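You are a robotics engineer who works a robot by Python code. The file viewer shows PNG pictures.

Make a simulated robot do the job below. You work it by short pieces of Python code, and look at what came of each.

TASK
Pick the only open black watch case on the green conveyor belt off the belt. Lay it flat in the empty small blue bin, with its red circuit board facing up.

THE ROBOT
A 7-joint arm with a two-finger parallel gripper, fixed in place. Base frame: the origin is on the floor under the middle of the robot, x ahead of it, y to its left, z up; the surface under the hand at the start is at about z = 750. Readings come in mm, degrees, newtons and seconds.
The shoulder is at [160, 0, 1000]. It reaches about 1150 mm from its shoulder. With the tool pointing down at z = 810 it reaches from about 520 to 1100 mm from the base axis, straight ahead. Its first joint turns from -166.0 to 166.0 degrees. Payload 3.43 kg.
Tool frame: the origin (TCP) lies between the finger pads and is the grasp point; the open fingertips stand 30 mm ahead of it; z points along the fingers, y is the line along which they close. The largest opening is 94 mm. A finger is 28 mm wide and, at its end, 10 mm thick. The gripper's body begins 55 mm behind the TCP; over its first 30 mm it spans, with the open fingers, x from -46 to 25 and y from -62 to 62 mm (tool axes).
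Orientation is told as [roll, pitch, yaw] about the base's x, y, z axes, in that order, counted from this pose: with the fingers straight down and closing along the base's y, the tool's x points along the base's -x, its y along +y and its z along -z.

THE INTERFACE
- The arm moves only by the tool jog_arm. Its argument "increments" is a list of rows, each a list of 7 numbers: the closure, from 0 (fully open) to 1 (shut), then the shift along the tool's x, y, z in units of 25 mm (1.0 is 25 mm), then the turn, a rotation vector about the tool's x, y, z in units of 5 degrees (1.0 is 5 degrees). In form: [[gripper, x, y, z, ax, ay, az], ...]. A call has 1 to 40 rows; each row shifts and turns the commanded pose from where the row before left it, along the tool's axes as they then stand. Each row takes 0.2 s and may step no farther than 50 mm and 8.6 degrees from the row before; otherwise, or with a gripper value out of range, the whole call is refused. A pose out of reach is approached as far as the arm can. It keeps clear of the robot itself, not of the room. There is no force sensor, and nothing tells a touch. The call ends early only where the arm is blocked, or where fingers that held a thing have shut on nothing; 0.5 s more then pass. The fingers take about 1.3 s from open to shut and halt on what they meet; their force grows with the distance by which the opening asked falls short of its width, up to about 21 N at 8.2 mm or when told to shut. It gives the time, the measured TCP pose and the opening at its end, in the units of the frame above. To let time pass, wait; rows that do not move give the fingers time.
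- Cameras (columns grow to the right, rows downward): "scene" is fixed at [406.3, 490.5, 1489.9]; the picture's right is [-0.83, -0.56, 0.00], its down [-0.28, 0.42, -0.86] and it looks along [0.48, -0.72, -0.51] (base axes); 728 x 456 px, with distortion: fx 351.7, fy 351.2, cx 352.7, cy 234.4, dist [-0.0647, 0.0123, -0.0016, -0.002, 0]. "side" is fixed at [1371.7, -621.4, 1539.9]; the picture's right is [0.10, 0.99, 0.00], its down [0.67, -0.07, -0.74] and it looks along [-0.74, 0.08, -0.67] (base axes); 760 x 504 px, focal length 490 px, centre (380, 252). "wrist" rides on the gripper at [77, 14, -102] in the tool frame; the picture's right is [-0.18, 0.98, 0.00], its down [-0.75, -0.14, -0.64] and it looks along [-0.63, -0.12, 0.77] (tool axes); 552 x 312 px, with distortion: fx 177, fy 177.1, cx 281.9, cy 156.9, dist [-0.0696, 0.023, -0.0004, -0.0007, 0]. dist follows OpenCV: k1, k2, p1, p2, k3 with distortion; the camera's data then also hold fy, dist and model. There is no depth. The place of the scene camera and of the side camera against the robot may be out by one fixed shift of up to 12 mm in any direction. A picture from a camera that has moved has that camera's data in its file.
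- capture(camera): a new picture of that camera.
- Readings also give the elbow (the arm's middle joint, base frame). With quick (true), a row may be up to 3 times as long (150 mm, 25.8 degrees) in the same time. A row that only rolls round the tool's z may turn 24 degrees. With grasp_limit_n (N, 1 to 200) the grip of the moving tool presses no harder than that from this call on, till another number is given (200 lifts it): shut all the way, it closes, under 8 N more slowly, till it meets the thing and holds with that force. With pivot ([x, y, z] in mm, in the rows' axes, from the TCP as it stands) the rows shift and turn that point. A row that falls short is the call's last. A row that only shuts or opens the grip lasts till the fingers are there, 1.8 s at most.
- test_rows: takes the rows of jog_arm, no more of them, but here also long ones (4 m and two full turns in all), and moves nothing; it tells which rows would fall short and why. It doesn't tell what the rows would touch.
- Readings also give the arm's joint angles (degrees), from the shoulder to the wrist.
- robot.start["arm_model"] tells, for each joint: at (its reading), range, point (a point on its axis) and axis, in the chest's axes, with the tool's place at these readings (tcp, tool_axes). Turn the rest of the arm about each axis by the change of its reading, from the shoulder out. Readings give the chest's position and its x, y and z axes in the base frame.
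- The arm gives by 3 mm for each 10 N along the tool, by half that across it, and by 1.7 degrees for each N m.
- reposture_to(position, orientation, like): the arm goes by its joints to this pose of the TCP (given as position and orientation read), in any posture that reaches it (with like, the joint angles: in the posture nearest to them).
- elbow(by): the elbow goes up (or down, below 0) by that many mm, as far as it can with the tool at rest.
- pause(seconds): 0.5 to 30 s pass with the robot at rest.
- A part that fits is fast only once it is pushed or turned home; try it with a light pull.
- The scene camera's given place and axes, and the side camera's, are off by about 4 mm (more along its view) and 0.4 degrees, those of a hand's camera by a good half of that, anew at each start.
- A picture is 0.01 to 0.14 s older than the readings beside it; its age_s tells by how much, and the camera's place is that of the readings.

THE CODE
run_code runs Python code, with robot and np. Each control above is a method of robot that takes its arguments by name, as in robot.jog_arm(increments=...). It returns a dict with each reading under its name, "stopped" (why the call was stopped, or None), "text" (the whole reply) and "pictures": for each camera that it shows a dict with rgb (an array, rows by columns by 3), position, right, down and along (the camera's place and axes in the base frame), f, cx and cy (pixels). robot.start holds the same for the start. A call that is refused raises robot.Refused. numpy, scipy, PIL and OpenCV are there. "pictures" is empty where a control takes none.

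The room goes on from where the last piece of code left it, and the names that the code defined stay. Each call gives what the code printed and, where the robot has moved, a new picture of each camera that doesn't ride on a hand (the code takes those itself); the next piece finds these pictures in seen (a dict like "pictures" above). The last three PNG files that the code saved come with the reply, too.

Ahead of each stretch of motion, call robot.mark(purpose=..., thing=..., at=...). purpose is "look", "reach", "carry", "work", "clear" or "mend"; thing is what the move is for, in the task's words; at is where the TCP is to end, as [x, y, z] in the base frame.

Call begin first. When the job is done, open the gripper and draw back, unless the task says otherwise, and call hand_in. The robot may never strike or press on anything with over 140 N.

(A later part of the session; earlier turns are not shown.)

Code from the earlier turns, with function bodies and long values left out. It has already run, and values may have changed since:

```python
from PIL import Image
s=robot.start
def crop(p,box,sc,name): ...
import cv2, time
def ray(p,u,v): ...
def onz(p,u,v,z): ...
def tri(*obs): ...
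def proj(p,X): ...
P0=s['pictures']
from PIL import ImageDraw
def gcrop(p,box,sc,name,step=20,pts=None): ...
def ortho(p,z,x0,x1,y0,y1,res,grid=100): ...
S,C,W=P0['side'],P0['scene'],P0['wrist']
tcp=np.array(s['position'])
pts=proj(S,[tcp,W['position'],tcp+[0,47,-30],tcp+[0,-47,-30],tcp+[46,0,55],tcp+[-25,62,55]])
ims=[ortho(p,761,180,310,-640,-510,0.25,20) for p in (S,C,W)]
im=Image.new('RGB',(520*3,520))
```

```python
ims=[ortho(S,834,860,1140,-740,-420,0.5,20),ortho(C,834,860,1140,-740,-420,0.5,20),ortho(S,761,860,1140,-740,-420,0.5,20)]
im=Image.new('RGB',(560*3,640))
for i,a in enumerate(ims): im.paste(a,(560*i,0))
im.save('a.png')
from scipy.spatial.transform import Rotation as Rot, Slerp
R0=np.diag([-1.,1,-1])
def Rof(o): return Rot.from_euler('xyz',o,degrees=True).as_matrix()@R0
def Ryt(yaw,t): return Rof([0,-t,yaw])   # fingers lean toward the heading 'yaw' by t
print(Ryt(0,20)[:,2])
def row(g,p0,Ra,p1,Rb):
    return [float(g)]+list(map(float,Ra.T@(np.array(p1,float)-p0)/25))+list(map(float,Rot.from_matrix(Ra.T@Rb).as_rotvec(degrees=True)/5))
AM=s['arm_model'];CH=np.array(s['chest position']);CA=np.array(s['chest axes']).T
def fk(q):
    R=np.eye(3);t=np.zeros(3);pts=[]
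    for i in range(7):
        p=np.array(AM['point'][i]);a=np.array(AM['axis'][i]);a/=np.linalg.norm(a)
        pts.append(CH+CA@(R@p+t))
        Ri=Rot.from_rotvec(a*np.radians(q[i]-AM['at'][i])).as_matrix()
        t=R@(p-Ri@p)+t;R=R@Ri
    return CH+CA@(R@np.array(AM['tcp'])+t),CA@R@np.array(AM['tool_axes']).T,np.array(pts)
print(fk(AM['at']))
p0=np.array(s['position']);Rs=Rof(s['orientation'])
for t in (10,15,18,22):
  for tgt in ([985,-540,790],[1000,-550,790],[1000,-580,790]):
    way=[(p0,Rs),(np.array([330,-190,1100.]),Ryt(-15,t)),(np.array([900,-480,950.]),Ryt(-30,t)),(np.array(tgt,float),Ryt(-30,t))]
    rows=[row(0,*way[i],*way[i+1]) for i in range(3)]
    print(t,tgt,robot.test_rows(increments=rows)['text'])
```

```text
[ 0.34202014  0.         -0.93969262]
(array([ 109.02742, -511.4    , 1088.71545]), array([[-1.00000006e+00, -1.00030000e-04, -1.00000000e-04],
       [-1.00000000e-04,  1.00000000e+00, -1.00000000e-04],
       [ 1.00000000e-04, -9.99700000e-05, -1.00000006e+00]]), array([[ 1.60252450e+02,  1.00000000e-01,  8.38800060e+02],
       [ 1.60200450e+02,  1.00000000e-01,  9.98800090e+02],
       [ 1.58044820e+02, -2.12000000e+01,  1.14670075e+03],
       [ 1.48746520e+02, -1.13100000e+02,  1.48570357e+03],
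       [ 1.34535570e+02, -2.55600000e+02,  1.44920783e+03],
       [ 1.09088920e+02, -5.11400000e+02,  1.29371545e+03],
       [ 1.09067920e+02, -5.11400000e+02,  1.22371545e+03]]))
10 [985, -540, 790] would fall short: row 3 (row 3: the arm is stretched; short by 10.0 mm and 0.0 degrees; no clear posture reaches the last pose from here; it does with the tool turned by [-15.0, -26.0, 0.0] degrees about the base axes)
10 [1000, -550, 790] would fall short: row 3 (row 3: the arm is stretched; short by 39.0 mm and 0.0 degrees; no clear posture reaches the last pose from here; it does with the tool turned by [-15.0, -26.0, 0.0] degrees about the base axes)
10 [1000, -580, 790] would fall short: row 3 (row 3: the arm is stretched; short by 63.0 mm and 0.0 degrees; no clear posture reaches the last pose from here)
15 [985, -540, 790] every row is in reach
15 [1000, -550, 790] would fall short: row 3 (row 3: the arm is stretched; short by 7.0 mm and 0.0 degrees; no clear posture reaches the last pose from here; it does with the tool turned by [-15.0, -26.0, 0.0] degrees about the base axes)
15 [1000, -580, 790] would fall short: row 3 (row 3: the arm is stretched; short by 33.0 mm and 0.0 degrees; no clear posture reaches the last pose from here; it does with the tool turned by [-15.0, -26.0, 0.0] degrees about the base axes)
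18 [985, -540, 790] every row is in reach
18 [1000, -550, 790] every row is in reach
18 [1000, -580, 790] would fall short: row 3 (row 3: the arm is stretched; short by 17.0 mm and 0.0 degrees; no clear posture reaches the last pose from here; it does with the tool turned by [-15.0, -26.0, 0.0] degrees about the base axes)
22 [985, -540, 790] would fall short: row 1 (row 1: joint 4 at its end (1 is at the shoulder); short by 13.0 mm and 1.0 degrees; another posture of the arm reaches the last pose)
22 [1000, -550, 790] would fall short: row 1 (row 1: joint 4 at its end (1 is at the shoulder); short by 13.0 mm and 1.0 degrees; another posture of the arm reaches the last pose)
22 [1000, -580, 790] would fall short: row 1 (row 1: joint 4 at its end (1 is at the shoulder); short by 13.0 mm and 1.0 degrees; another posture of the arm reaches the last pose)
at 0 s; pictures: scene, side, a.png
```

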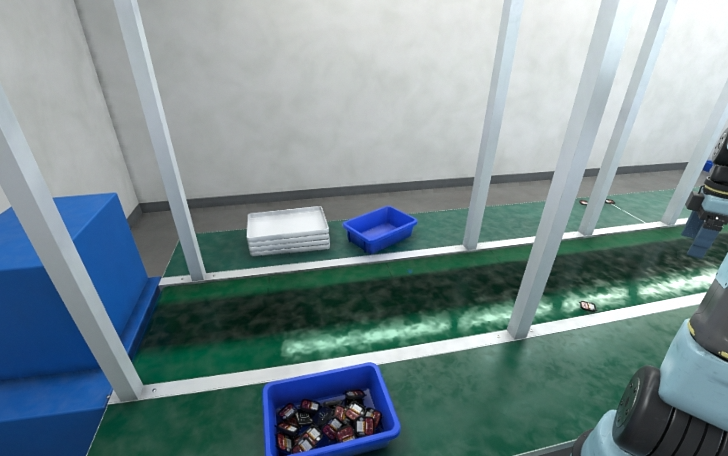

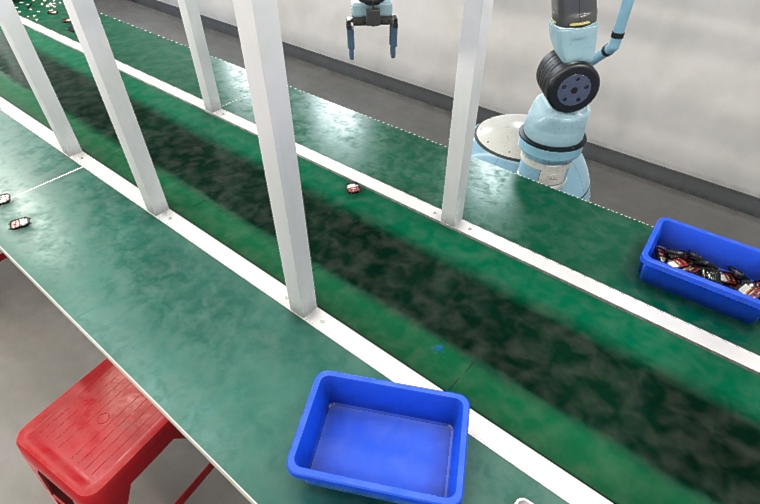

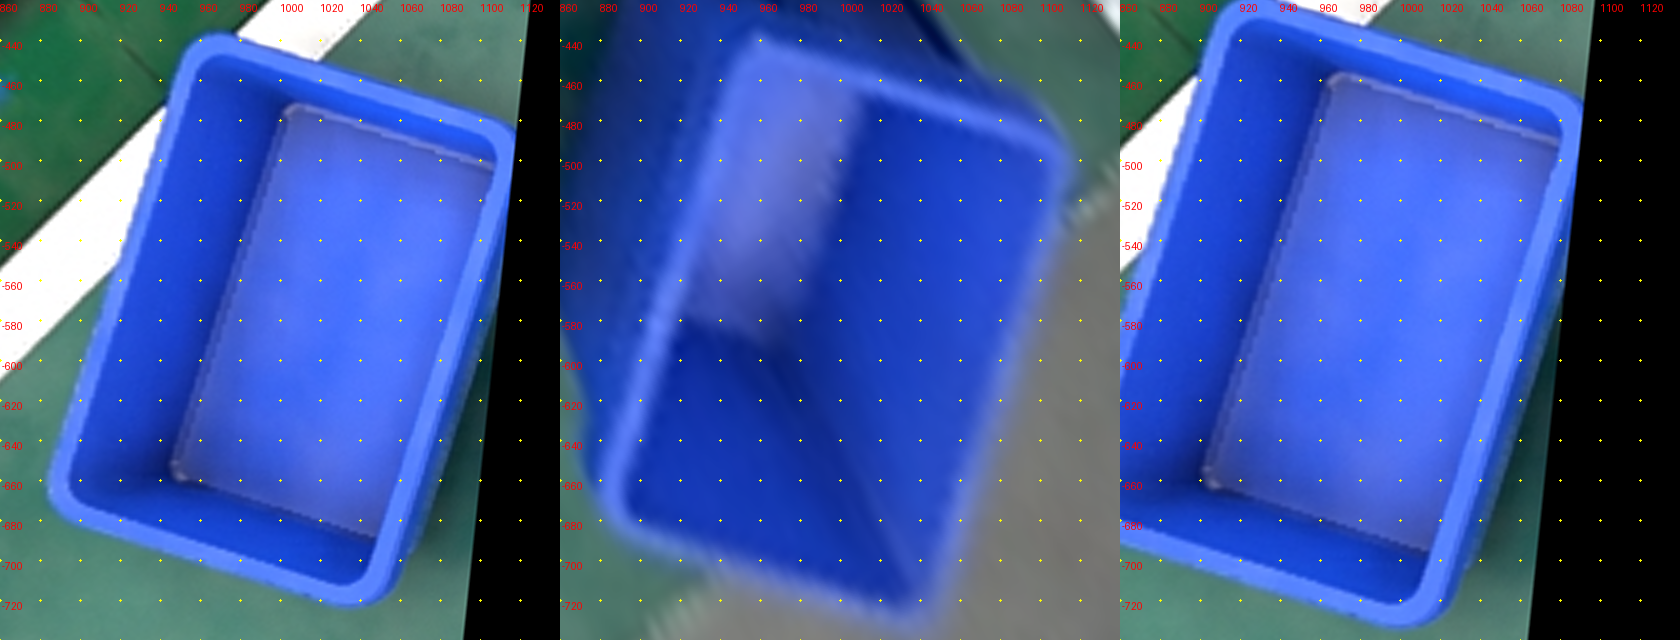

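```python
def redc(p,box):
    a=p['rgb'][box[1]:box[3],box[0]:box[2]].astype(int);m=(a[...,0]-a[...,1]>30)
    v,u=np.nonzero(m);return np.array([u.mean()+box[0],v.mean()+box[1]])
r=robot.pause(seconds=1.0);print(r['text'])
S1=robot.capture(camera='side')['pictures']['side']
dm=redc(S1,(290,140,440,240))-redc(S,(290,140,440,240));print('case shift px',dm)
def ease(n):
    t=np.arange(1,n+1)/n;return t*t*(3-2*t)
def torows(p,R,poses):
    rows=[]
    for g,p1,R1 in poses:
        rows.append(row(g,p,R,p1,R1));p,R=np.array(p1,float),R1
    return rows
def line(p,R,g0,p1,R1,g1,n):
    sl=Slerp([0,1],Rot.from_matrix([R,R1]))
    return [(g0+(g1-g0)*e,p+(np.array(p1)-p)*e,sl(e).as_matrix()) for e in ease(n)]
log=[(s,P0)]
def snap(r):
    P={c:robot.capture(camera=c)['pictures'][c] for c in ('wrist','side','scene')}
    log.append((r,P));return P
if np.abs(dm).max()<0.7:
    Rg=Ryt(13,18);pre=np.array([245,-582,880.])
    robot.mark(purpose='reach',thing='open black watch case',at=[245,-582,784])
    r=robot.jog_arm(increments=torows(p0,Rs,line(p0,Rs,0,pre,Rg,0.45,10)));print(r['text'])
    cp,cR,cg=pre,Rg,0.45
    P1=snap(r)
    gcrop(P1['wrist'],(0,0,552,312),3,'w.png')
```

```text
time: 1.0
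position: [110.8, -512.5, 1088.8]
orientation: [0.0, 0.0, 0.1]
finger_gap: 93.9
joint angles: [95.8, 8.2, 0.2, 112.9, 0.0, 58.8, -95.6]
elbow: [152.0, -113.3, 1490.0]
chest position: [160.5, 0.1, 997.3]
chest axes: [[1.0, 0.0, -0.0003], [0.0, 1.0, 0.0], [0.0003, 0.0, 1.0]]
case shift px [0. 0.]
time: 4.1
position: [242.5, -580.4, 881.2]
orientation: [0.1, -17.8, 12.8]
finger_gap: 52.4
joint angles: [96.2, 31.5, 10.5, 111.9, 18.3, 41.6, -114.1]
elbow: [136.8, -292.3, 1403.9]
joints allow a turn about the tool's z of: [320.0, -130.0]
chest position: [160.5, 0.1, 997.3]
chest axes: [[1.0, 0.0, -0.0003], [0.0, 1.0, 0.0001], [0.0003, -0.0001, 1.0]]
at 4 s; pictures: scene, side, w.png
```

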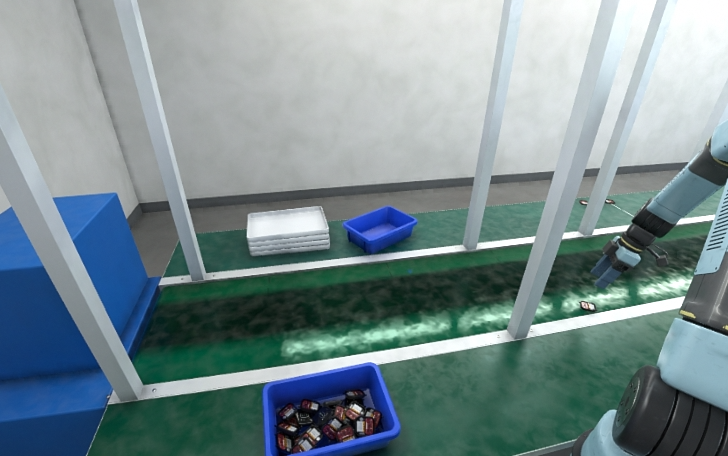

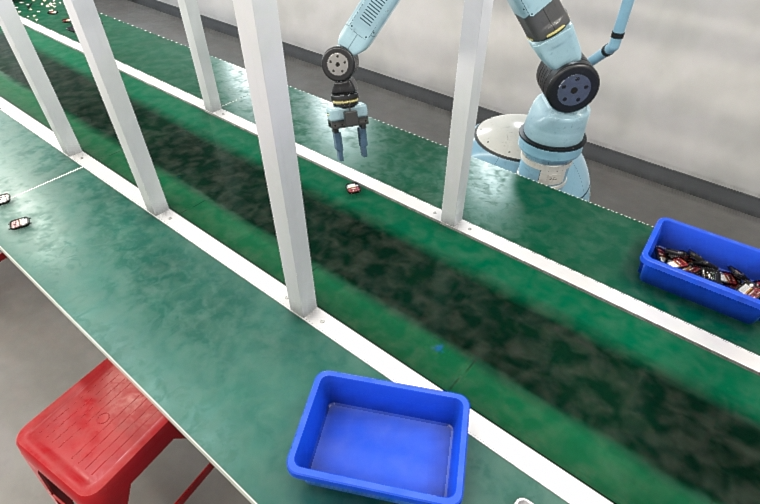

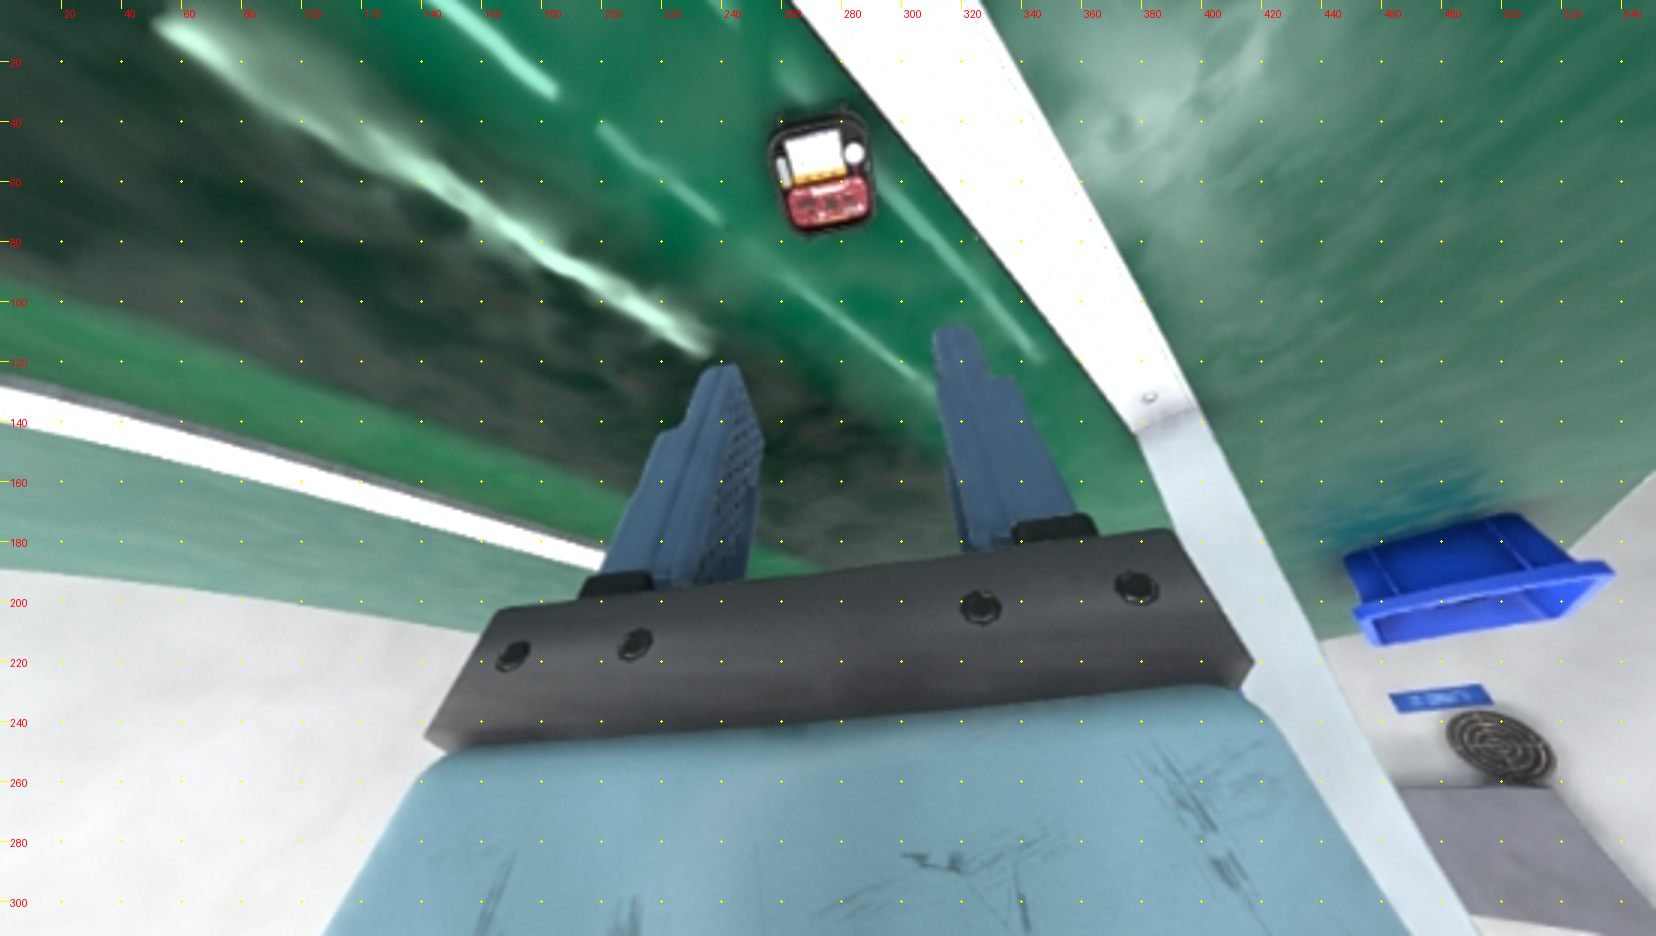

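```python
W1=P1['wrist'];print({k:v for k,v in W1.items() if k!='rgb'})
print(fk(r['joint angles'])[0])
def toolpts(r,L):
    return np.array(r['position'])+np.array(L,float)@Rof(r['orientation']).T
def fing(r):
    h=r['finger_gap']/2
    return toolpts(r,[[x,sg*(h+y),30] for x in(14,-14) for sg in (1,-1) for y in (0,10)])
gcrop(W1,(220,20,400,160),8,'a.png',10,proj(W1,fing(r)))
gcrop(P1['scene'],(570,215,690,320),10,'b.png',10,proj(P1['scene'],np.vstack([fing(r),W1['position']])))
gcrop(P1['side'],(310,95,390,205),10,'c.png',10,proj(P1['side'],fing(r)))
```

```text
{'position': array([ 137.7, -590.4,  955.8]), 'right': array([-0.0451,  0.9974,  0.057 ]), 'down': array([ 0.5389, -0.0238,  0.842 ]), 'along': array([ 0.8412,  0.0687, -0.5365]), 'f': 177.0, 'cx': 281.9, 'cy': 156.9, 'fy': 177.1, 'dist': array([-0.0696,  0.023 , -0.0004, -0.0007,  0.    ]), 'model': 'radial', 'age_s': 0.043}
[ 242.74882918 -579.8676457   881.03672043]
at 4 s; pictures: a.png, b.png, c.png
```

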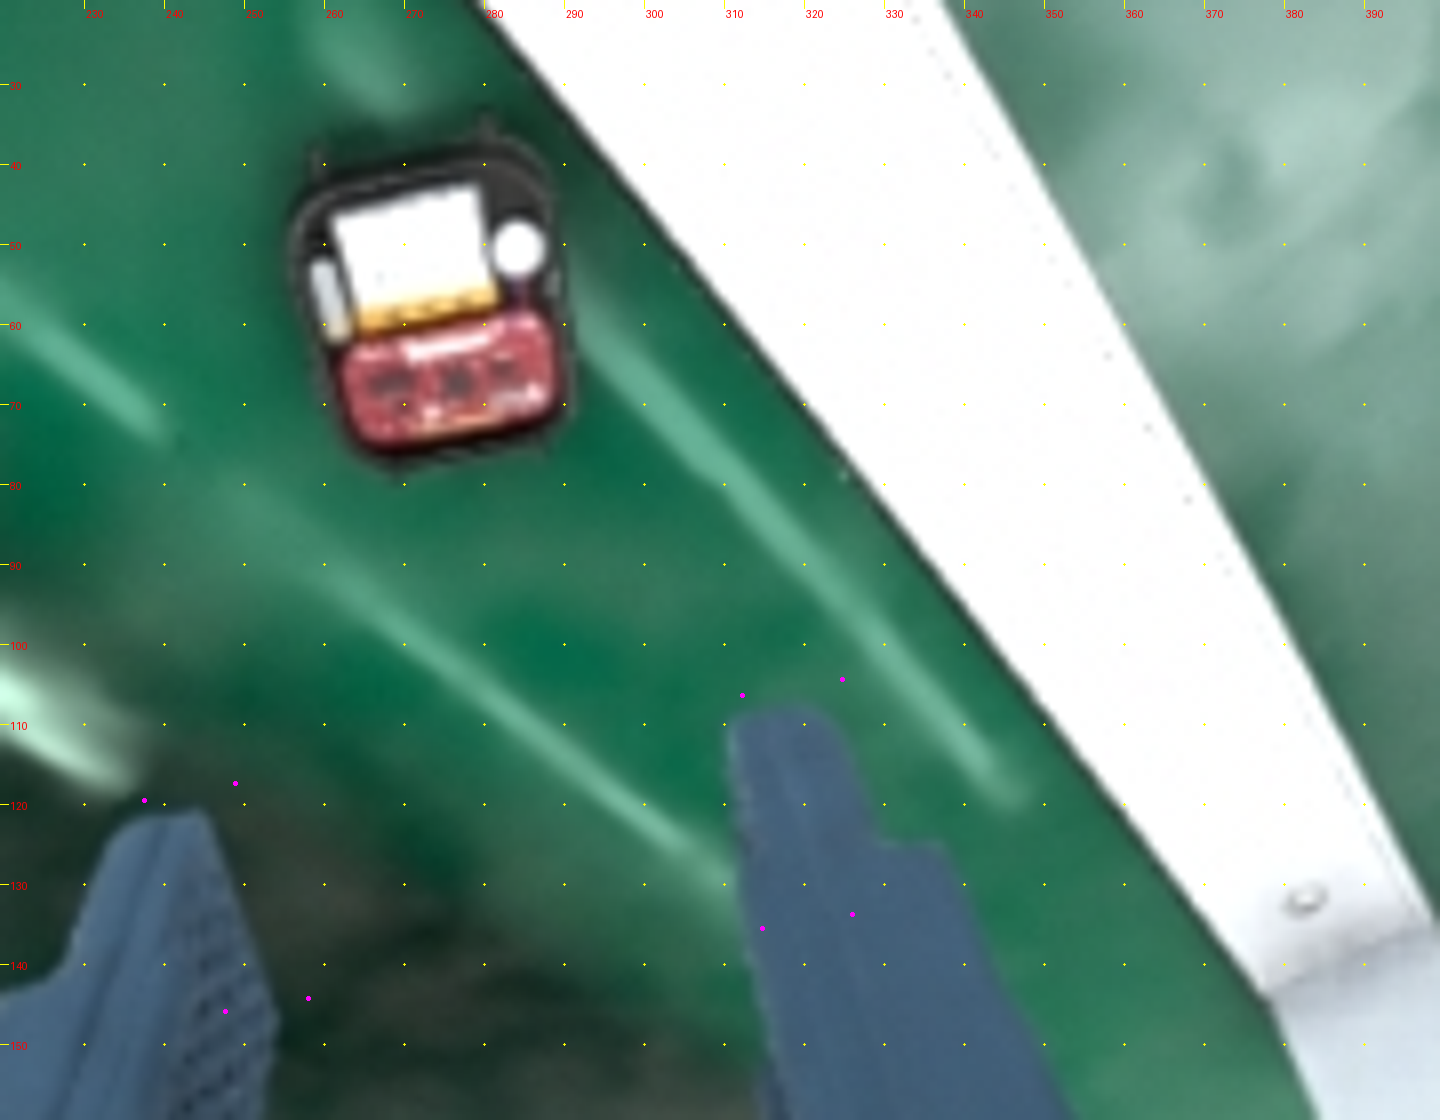

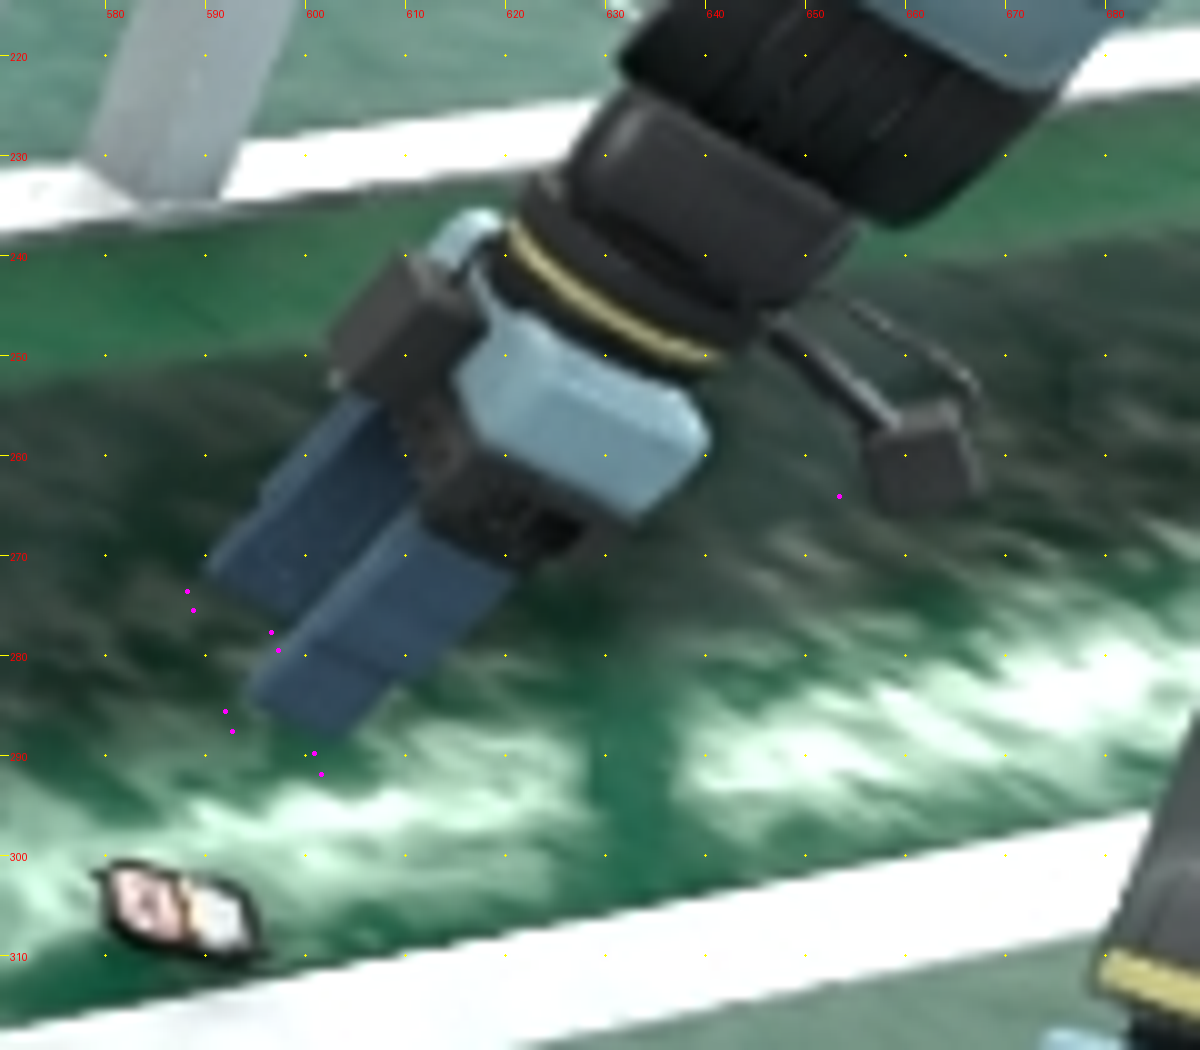

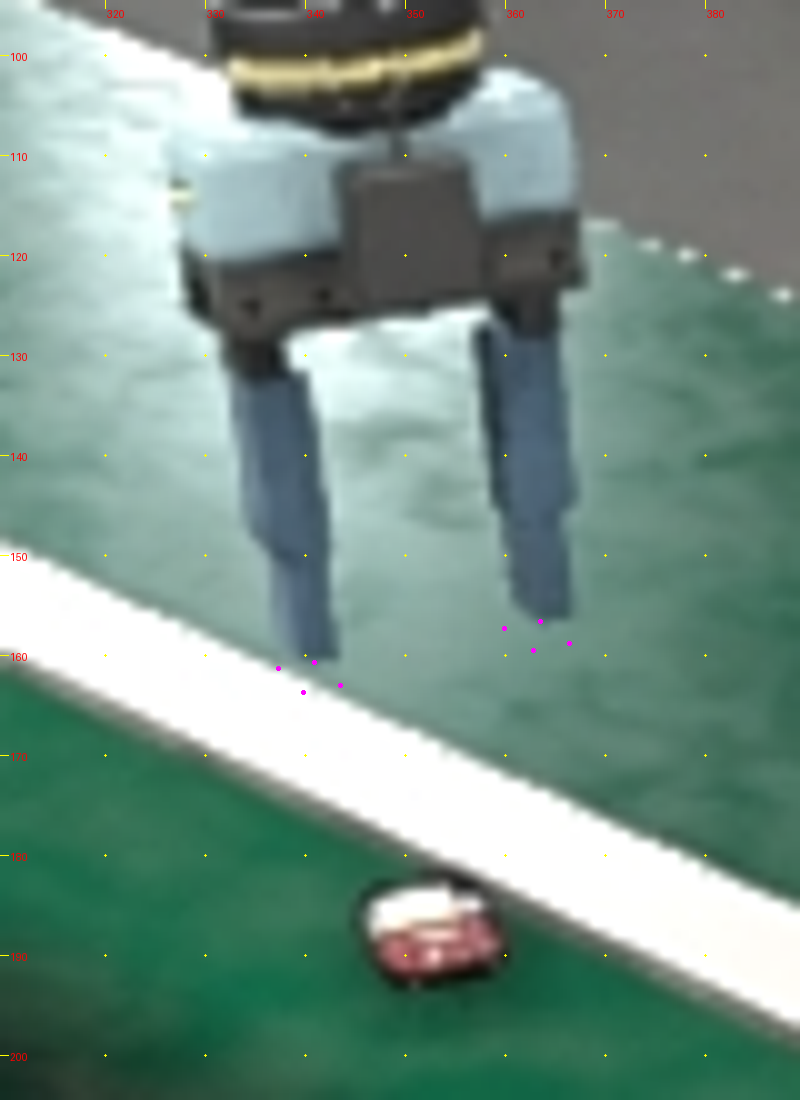

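```python
def multi(items,name):
    ims=[]
    for p,box,sc,st in items:
        gcrop(p,box,sc,'t.bmp',st);ims.append(Image.open('t.bmp').copy())
    im=Image.new('RGB',(sum(i.width for i in ims),max(i.height for i in ims)));x=0
    for i in ims: im.paste(i,(x,0));x+=i.width
    im.save(name)
multi([(W,(250,102,280,132),18,5),(S,(338,173,368,203),18,5),(C,(572,291,602,321),18,5)],'a.png')
multi([(W,(205,115,245,160),14,5),(W,(325,95,365,140),14,5),(W1,(365,115,405,160),14,5)],'b.png')
ortho(W1,757,190,300,-635,-525,0.11,10).save('c.png')
```

```text
at 4 s; pictures: a.png, b.png, c.png
```

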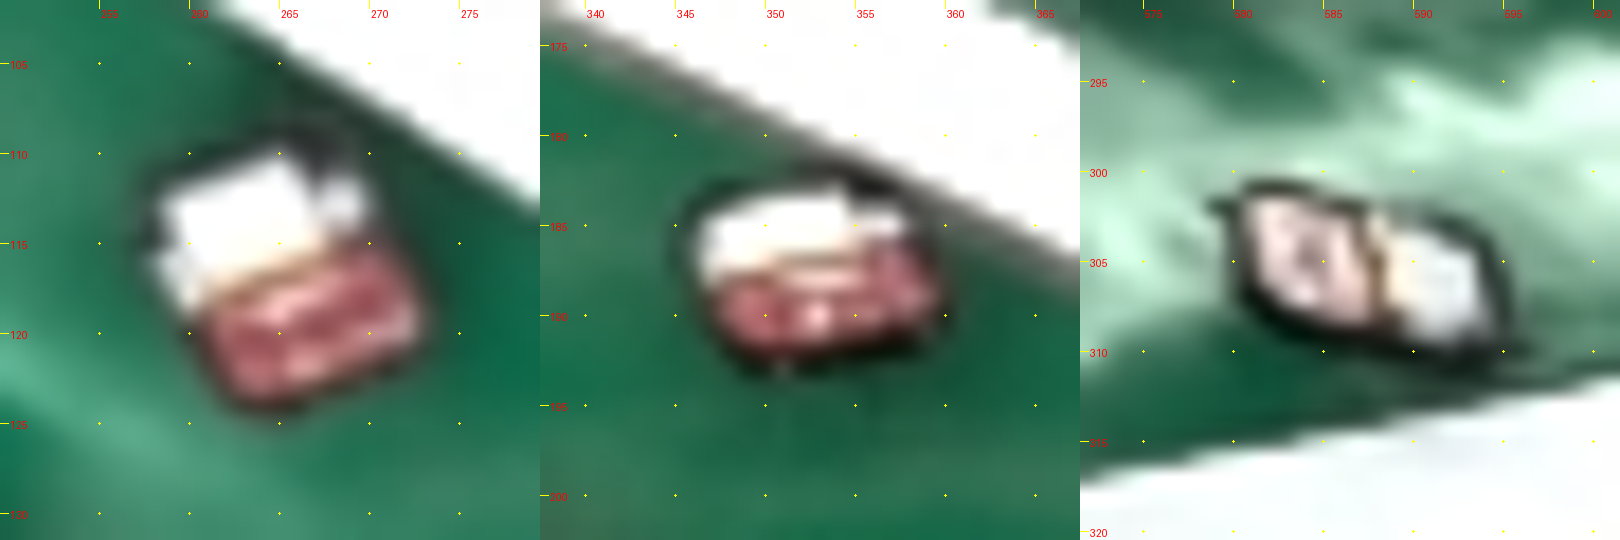

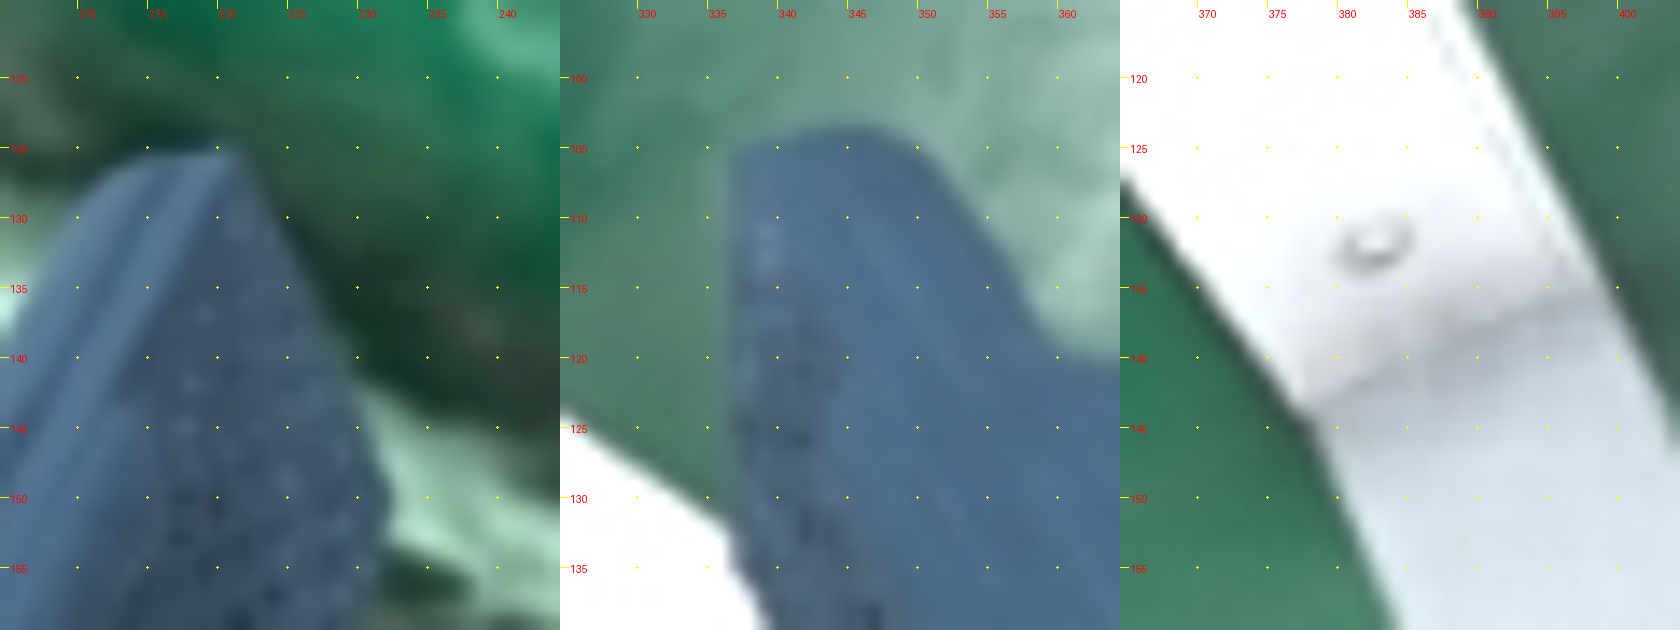

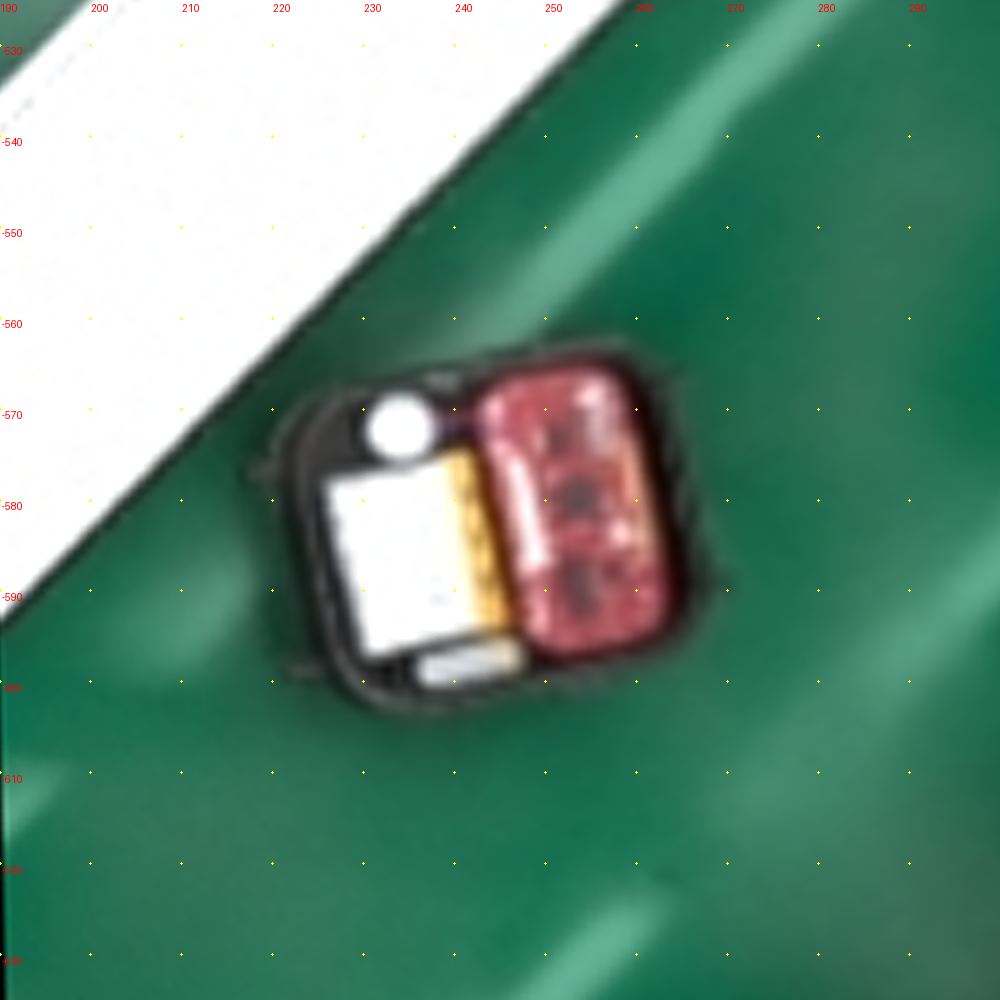

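```python
from scipy.optimize import least_squares
# (log index, camera, feature, u, v, sigma)
OBS=[(0,'wrist','motor',268.3,112.8,.4),(1,'wrist','motor',284.2,50.6,.4),(0,'side','motor',356.3,184.9,.5),
(0,'wrist','red',266.7,119.5,.4),(1,'wrist','red',275.7,67.2,.5),(0,'side','red',353.4,189.0,.4),(0,'scene','red',584.2,304.9,.4),
(0,'wrist','bat',262.9,113.6,.5),(1,'wrist','bat',271.4,51.3,.5),(0,'side','bat',351.2,184.8,.5),(0,'scene','bat',590.9,305.7,.7),
(1,'wrist','dot',273.5,70.9,.4),(0,'side','dot',352.9,190.0,.4),
(1,'wrist','screw1',382.6,131.9,.6),(0,'side','screw1',434.2,212.2,.4),(0,'scene','screw1',531,329.5,.5),
(0,'side','screw2',469.3,228.4,.4),(0,'scene','screw2',498,335.7,.5),
(0,'side','spot',438,347.5,.6),(0,'scene','spot',409.5,271,.5),
(1,'wrist','postA',377.5,143.8,.8),(0,'side','postA',440.8,220.5,1.),
(1,'wrist','postB',399,135.3,.8),(0,'scene','postB',526.3,337.0,.8)]
# finger tip corners: (log, cam, (x, side, out), u, v, sigma)
FOB=[(0,'wrist',(14,-1,0),221.0,124.6,.7),(0,'wrist',(-14,-1,0),232.9,150.0,.9),(0,'wrist',(14,1,0),336.2,105.2,.7),
(1,'wrist',(14,-1,0),244.7,120.3,.7),(1,'wrist',(-14,-1,0),254.6,146.5,.9),(1,'wrist',(14,1,0),310.0,109.0,.7),
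(1,'side',(14,-1,0),340.6,157.9,3),(1,'side',(-14,-1,0),343.3,160.3,.5),(1,'side',(-14,1,8),366.4,156.2,.6),
(1,'scene',(14,1,8),603.0,288.8,.6),(1,'scene',(-14,1,8),594.3,284.5,.7),(1,'scene',(-14,-1,0),590.0,272.2,.7),
(0,'side',(-14,-1,0),353.3,59.4,.6),(0,'side',(-14,1,0),390.6,57.7,.7),
(0,'scene',(14,1,8),702.3,257.8,.8),(0,'scene',(-14,1,8),686.6,254.0,.9),(0,'scene',(-14,-1,0),680.5,234.8,.9)]
def corr(i,c,x):
    p=dict(log[i][1][c])
    if c=='wrist':
        R=Rof(log[i][0]['orientation']);dt=R@x[15:18];dR=Rot.from_rotvec(R@x[18:21],degrees=True)
    else:
        k=3 if c=='side' else 9;dt=x[0:3]+x[k:k+3];dR=Rot.from_rotvec(x[k+3:k+6],degrees=True)
    p['position']=p['position']+dt
    for a in('right','down','along'):p[a]=dR.apply(p[a])
    return p
def bundle():
    names=sorted({o[2] for o in OBS})
    X0=np.concatenate([tri(*[(log[o[0]][1][o[1]],o[3],o[4]) for o in OBS if o[2]==n])[0] for n in names])
    sg=np.array([6]*3+([3]*3+[.3]*3)*2+[2]*3+[.2]*3+[1.0])
    def res(x):
        out=[x[:22]/sg];X=x[22:].reshape(-1,3)
        for i,c,n,u,v,w in OBS: out.append((proj(corr(i,c,x),X[names.index(n)])[0]-[u,v])/w)
        for i,c,(a,b,o),u,v,w in FOB:
            rr=log[i][0];out.append((proj(corr(i,c,x),toolpts(rr,[[a,b*(rr['finger_gap']/2+o+x[21]),30]]))[0]-[u,v])/w)
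        return np.concatenate(out)
    sol=least_squares(res,np.concatenate([np.zeros(22),X0]))
    sd=np.sqrt(np.diag(np.linalg.inv(sol.jac.T@sol.jac)))
    print(sol.x[:22].round(2),'cost',sol.cost*2,len(sol.fun)-len(sol.x))
    for k,n in enumerate(names):print(n,sol.x[22+3*k:25+3*k].round(1),sd[22+3*k:25+3*k].round(1))
    print(sol.fun[22:].reshape(-1,2).round(1).tolist())
    return sol.x
XC=bundle()
```

```text
[-0.62 -1.18 -7.13 -0.95  0.11 -0.43  0.03 -0.08  0.02  0.8  -0.41 -1.35
  0.17  0.25  0.19  0.81  1.96  1.36 -0.13 -0.02 -0.09  0.79] cost 18.38623819122718 55
bat [ 234.4 -583.8  754.7] [0.8 0.6 1.3]
dot [ 258.3 -581.   753.7] [0.9 0.6 1.2]
motor [ 234.2 -569.6  753.5] [0.9 0.6 1.5]
postA [ 413.  -366.3  752. ] [2.3 2.  2. ]
postB [ 383.  -337.8  754. ] [1.9 2.1 1.8]
red [ 253.5 -578.6  753.4] [0.8 0.6 1.1]
screw1 [ 376.3 -376.1  751.8] [1.2 1.1 1.1]
screw2 [ 451.1 -301.4  751.8] [1.7 1.5 1.6]
spot [ 796.  -447.1  743.2] [2.2 2.1 2.5]
[[0.2, -0.5], [-0.1, 0.2], [-0.1, -0.1], [0.3, 0.2], [-0.1, -0.2], [0.2, 0.2], [0.1, -0.5], [0.6, 0.4], [-0.2, -0.1], [-0.1, 0.1], [0.4, -0.0], [0.2, 0.0], [-0.5, 0.0], [-0.6, 0.3], [0.3, -0.3], [0.2, 0.6], [-0.0, -0.0], [-0.0, 0.0], [-0.1, -0.1], [-0.3, 0.1], [0.0, 0.0], [-0.1, 0.0], [0.1, -0.2], [-0.1, -0.3], [-0.5, 0.8], [-0.6, 0.9], [-1.0, 0.2], [1.0, -0.9], [0.2, -0.1], [0.9, -0.8], [0.1, 0.0], [0.5, -0.2], [0.1, -0.2], [0.4, 0.1], [-0.0, 0.1], [0.6, 0.5], [-0.2, 0.2], [0.1, 0.4], [-1.2, -0.2], [-0.1, -0.1], [0.0, -0.1]]
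at 4 s; pictures: none, as the robot has not moved
```

```python
W1c=corr(1,'wrist',XC);Sc=corr(0,'side',XC);Cc=corr(0,'scene',XC)
im=ortho(W1c,752.5,190,300,-635,-525,0.11,10);d=ImageDraw.Draw(im)
def xy(P):return ((P[0]-190)/.11,(-525-P[1])/.11)
cc=np.array([244.3,-580.8]);yaw=13;a=np.array([np.cos(np.radians(yaw)),np.sin(np.radians(yaw))]);c=np.array([-a[1],a[0]])
d.polygon([xy(cc+a*i*21.5+c*j*18.5) for i,j in((1,1),(1,-1),(-1,-1),(-1,1))],outline='cyan')
T=np.r_[cc+a*2-c*1.0,778.5]
for sg in(1,-1):
    L=np.array([[14,sg*23,30],[14,sg*33,30],[-14,sg*33,30],[-14,sg*23,30]])@Rg.T+T
    d.polygon([xy(q) for q in L],outline='magenta');print(L.round(1))
im.save('a.png')
# rail side strip height
for u in (320,330,380,400,420,500,560,620):
    v0=int(proj(Sc,[onz(Sc,u,0,751)])[0][1])
    col=S['rgb'][:,u].astype(int);vv=int(round(182+(u-357)*0.468))
    print(u,vv-3,[tuple(col[v]) for v in range(vv-3,vv+7)].__repr__().replace('np.int64',''))
gcrop(S,(490,230,560,280),16,'b.png',5)
```

```text
[[ 237.4 -559.8  745.6]
 [ 235.1 -550.1  745.6]
 [ 261.1 -544.1  754.3]
 [ 263.3 -553.8  754.3]]
[[ 247.7 -604.6  745.6]
 [ 250.  -614.4  745.6]
 [ 275.9 -608.4  754.3]
 [ 273.7 -598.7  754.3]]
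320 162 [((255), (255), (255)), ((255), (255), (255)), ((217), (217), (211)), ((132), (139), (130)), ((104), (128), (112)), ((62), (108), (84)), ((46), (109), (80)), ((43), (114), (82)), ((40), (113), (80)), ((43), (116), (84))]
330 166 [((255), (255), (255)), ((255), (255), (255)), ((255), (255), (255)), ((189), (189), (185)), ((102), (115), (105)), ((69), (103), (85)), ((48), (104), (77)), ((45), (112), (81)), ((47), (117), (85)), ((49), (119), (87))]
380 190 [((255), (255), (251)), ((255), (255), (252)), ((255), (255), (249)), ((151), (154), (145)), ((115), (129), (115)), ((78), (112), (91)), ((48), (101), (74)), ((42), (108), (78)), ((37), (109), (77)), ((32), (108), (76))]
400 199 [((255), (253), (247)), ((255), (255), (250)), ((255), (255), (253)), ((204), (203), (197)), ((134), (140), (130)), ((109), (132), (115)), ((55), (104), (79)), ((28), (98), (68)), ((22), (103), (71)), ((20), (103), (70))]
420 208 [((253), (250), (247)), ((254), (252), (248)), ((255), (255), (252)), ((247), (245), (240)), ((143), (144), (137)), ((105), (118), (106)), ((75), (107), (88)), ((49), (100), (75)), ((40), (103), (75)), ((34), (103), (74))]
500 246 [((254), (254), (254)), ((255), (255), (254)), ((255), (255), (255)), ((255), (255), (252)), ((135), (137), (130)), ((91), (105), (94)), ((68), (105), (85)), ((36), (98), (71)), ((22), (102), (69)), ((18), (105), (69))]
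560 274 [((254), (252), (247)), ((255), (253), (248)), ((255), (254), (250)), ((255), (255), (255)), ((176), (174), (168)), ((109), (113), (105)), ((92), (112), (98)), ((57), (103), (80)), ((32), (102), (71)), ((25), (107), (72))]
620 302 [((255), (255), (255)), ((254), (254), (254)), ((255), (255), (255)), ((255), (255), (255)), ((220), (218), (215)), ((119), (120), (114)), ((99), (108), (98)), ((86), (115), (96)), ((54), (106), (80)), ((41), (110), (79))]
at 4 s; pictures: a.png, b.png
```

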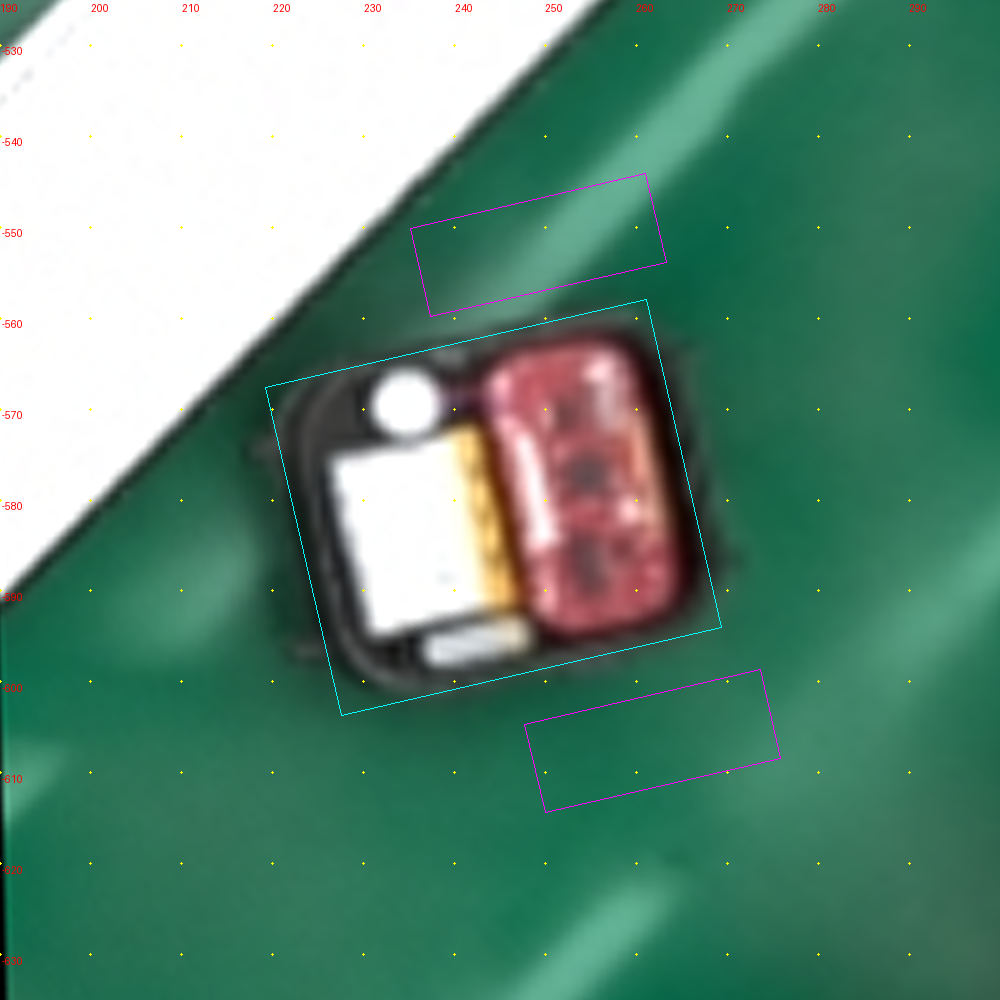

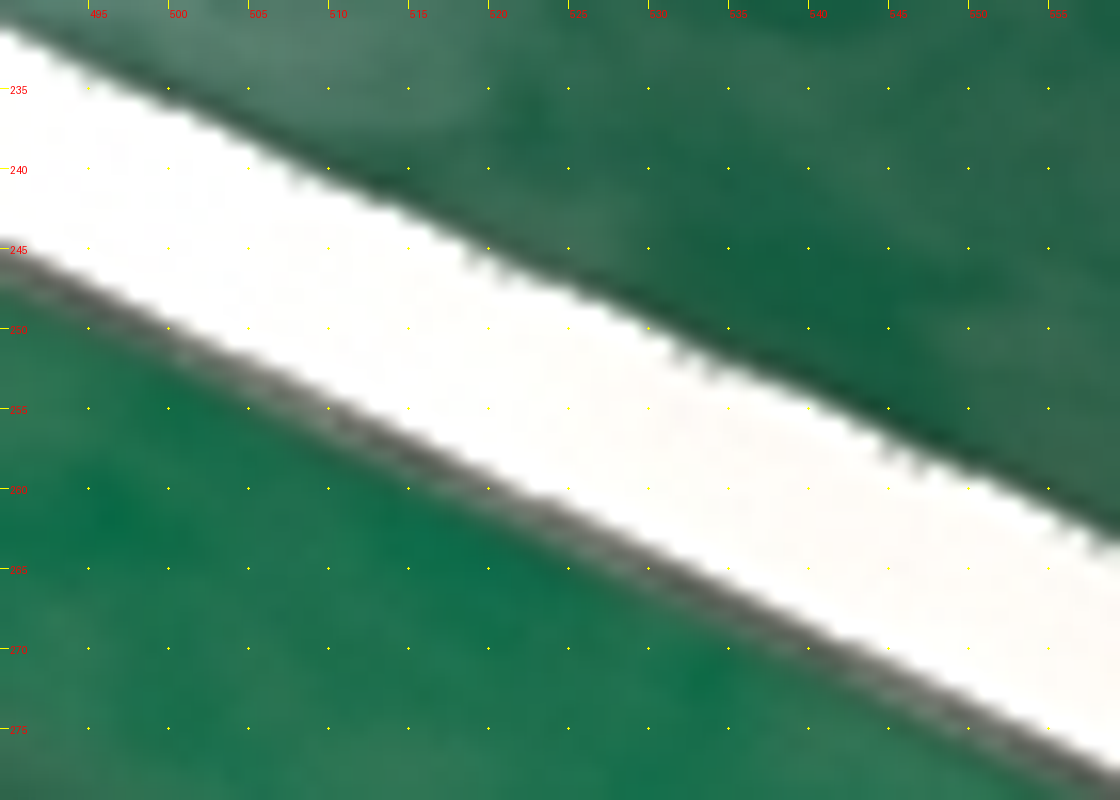

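```python
T=np.r_[cc+a*2.5-c*1.0,778.0]
def cur(r):return np.array(r['position']),Rof(r['orientation'])
p,R=cur(r)
robot.mark(purpose='reach',thing='open black watch case',at=T.round(1).tolist())
r=robot.jog_arm(increments=torows(p,R,line(p,R,0.525,T+[0,0,18],R,0.525,6)));print(r['text'],T)
P2=snap(r);W2c=corr(2,'wrist',XC)
feat=np.array([[234.4,-583.8,754.7],[258.3,-581,753.7],[234.2,-569.6,753.5],[253.5,-578.6,753.4]])
gcrop(W2c,(220,50,360,170),9,'a.png',10,proj(W2c,np.vstack([fing(r),feat])))
q=corr(2,'scene',XC);gcrop(q,(560,275,620,325),16,'b.png',10,proj(q,fing(r)))
q=corr(2,'side',XC);gcrop(q,(325,155,385,205),16,'c.png',10,proj(q,fing(r)))
```

```text
time: 5.7
position: [247.0, -581.9, 794.5]
orientation: [0.1, -17.8, 12.8]
finger_gap: 44.8
joint angles: [96.4, 39.8, 11.4, 112.4, 19.0, 33.1, -116.5]
elbow: [131.8, -349.5, 1355.2]
joints allow a turn about the tool's z of: [330.0, -130.0]
chest position: [160.5, 0.1, 997.3]
chest axes: [[1.0, 0.0, -0.0003], [0.0, 1.0, 0.0001], [0.0003, -0.0001, 1.0]] [ 246.96087622 -581.21199243  778.        ]
at 6 s; pictures: scene, side, a.png, b.png, c.png
```

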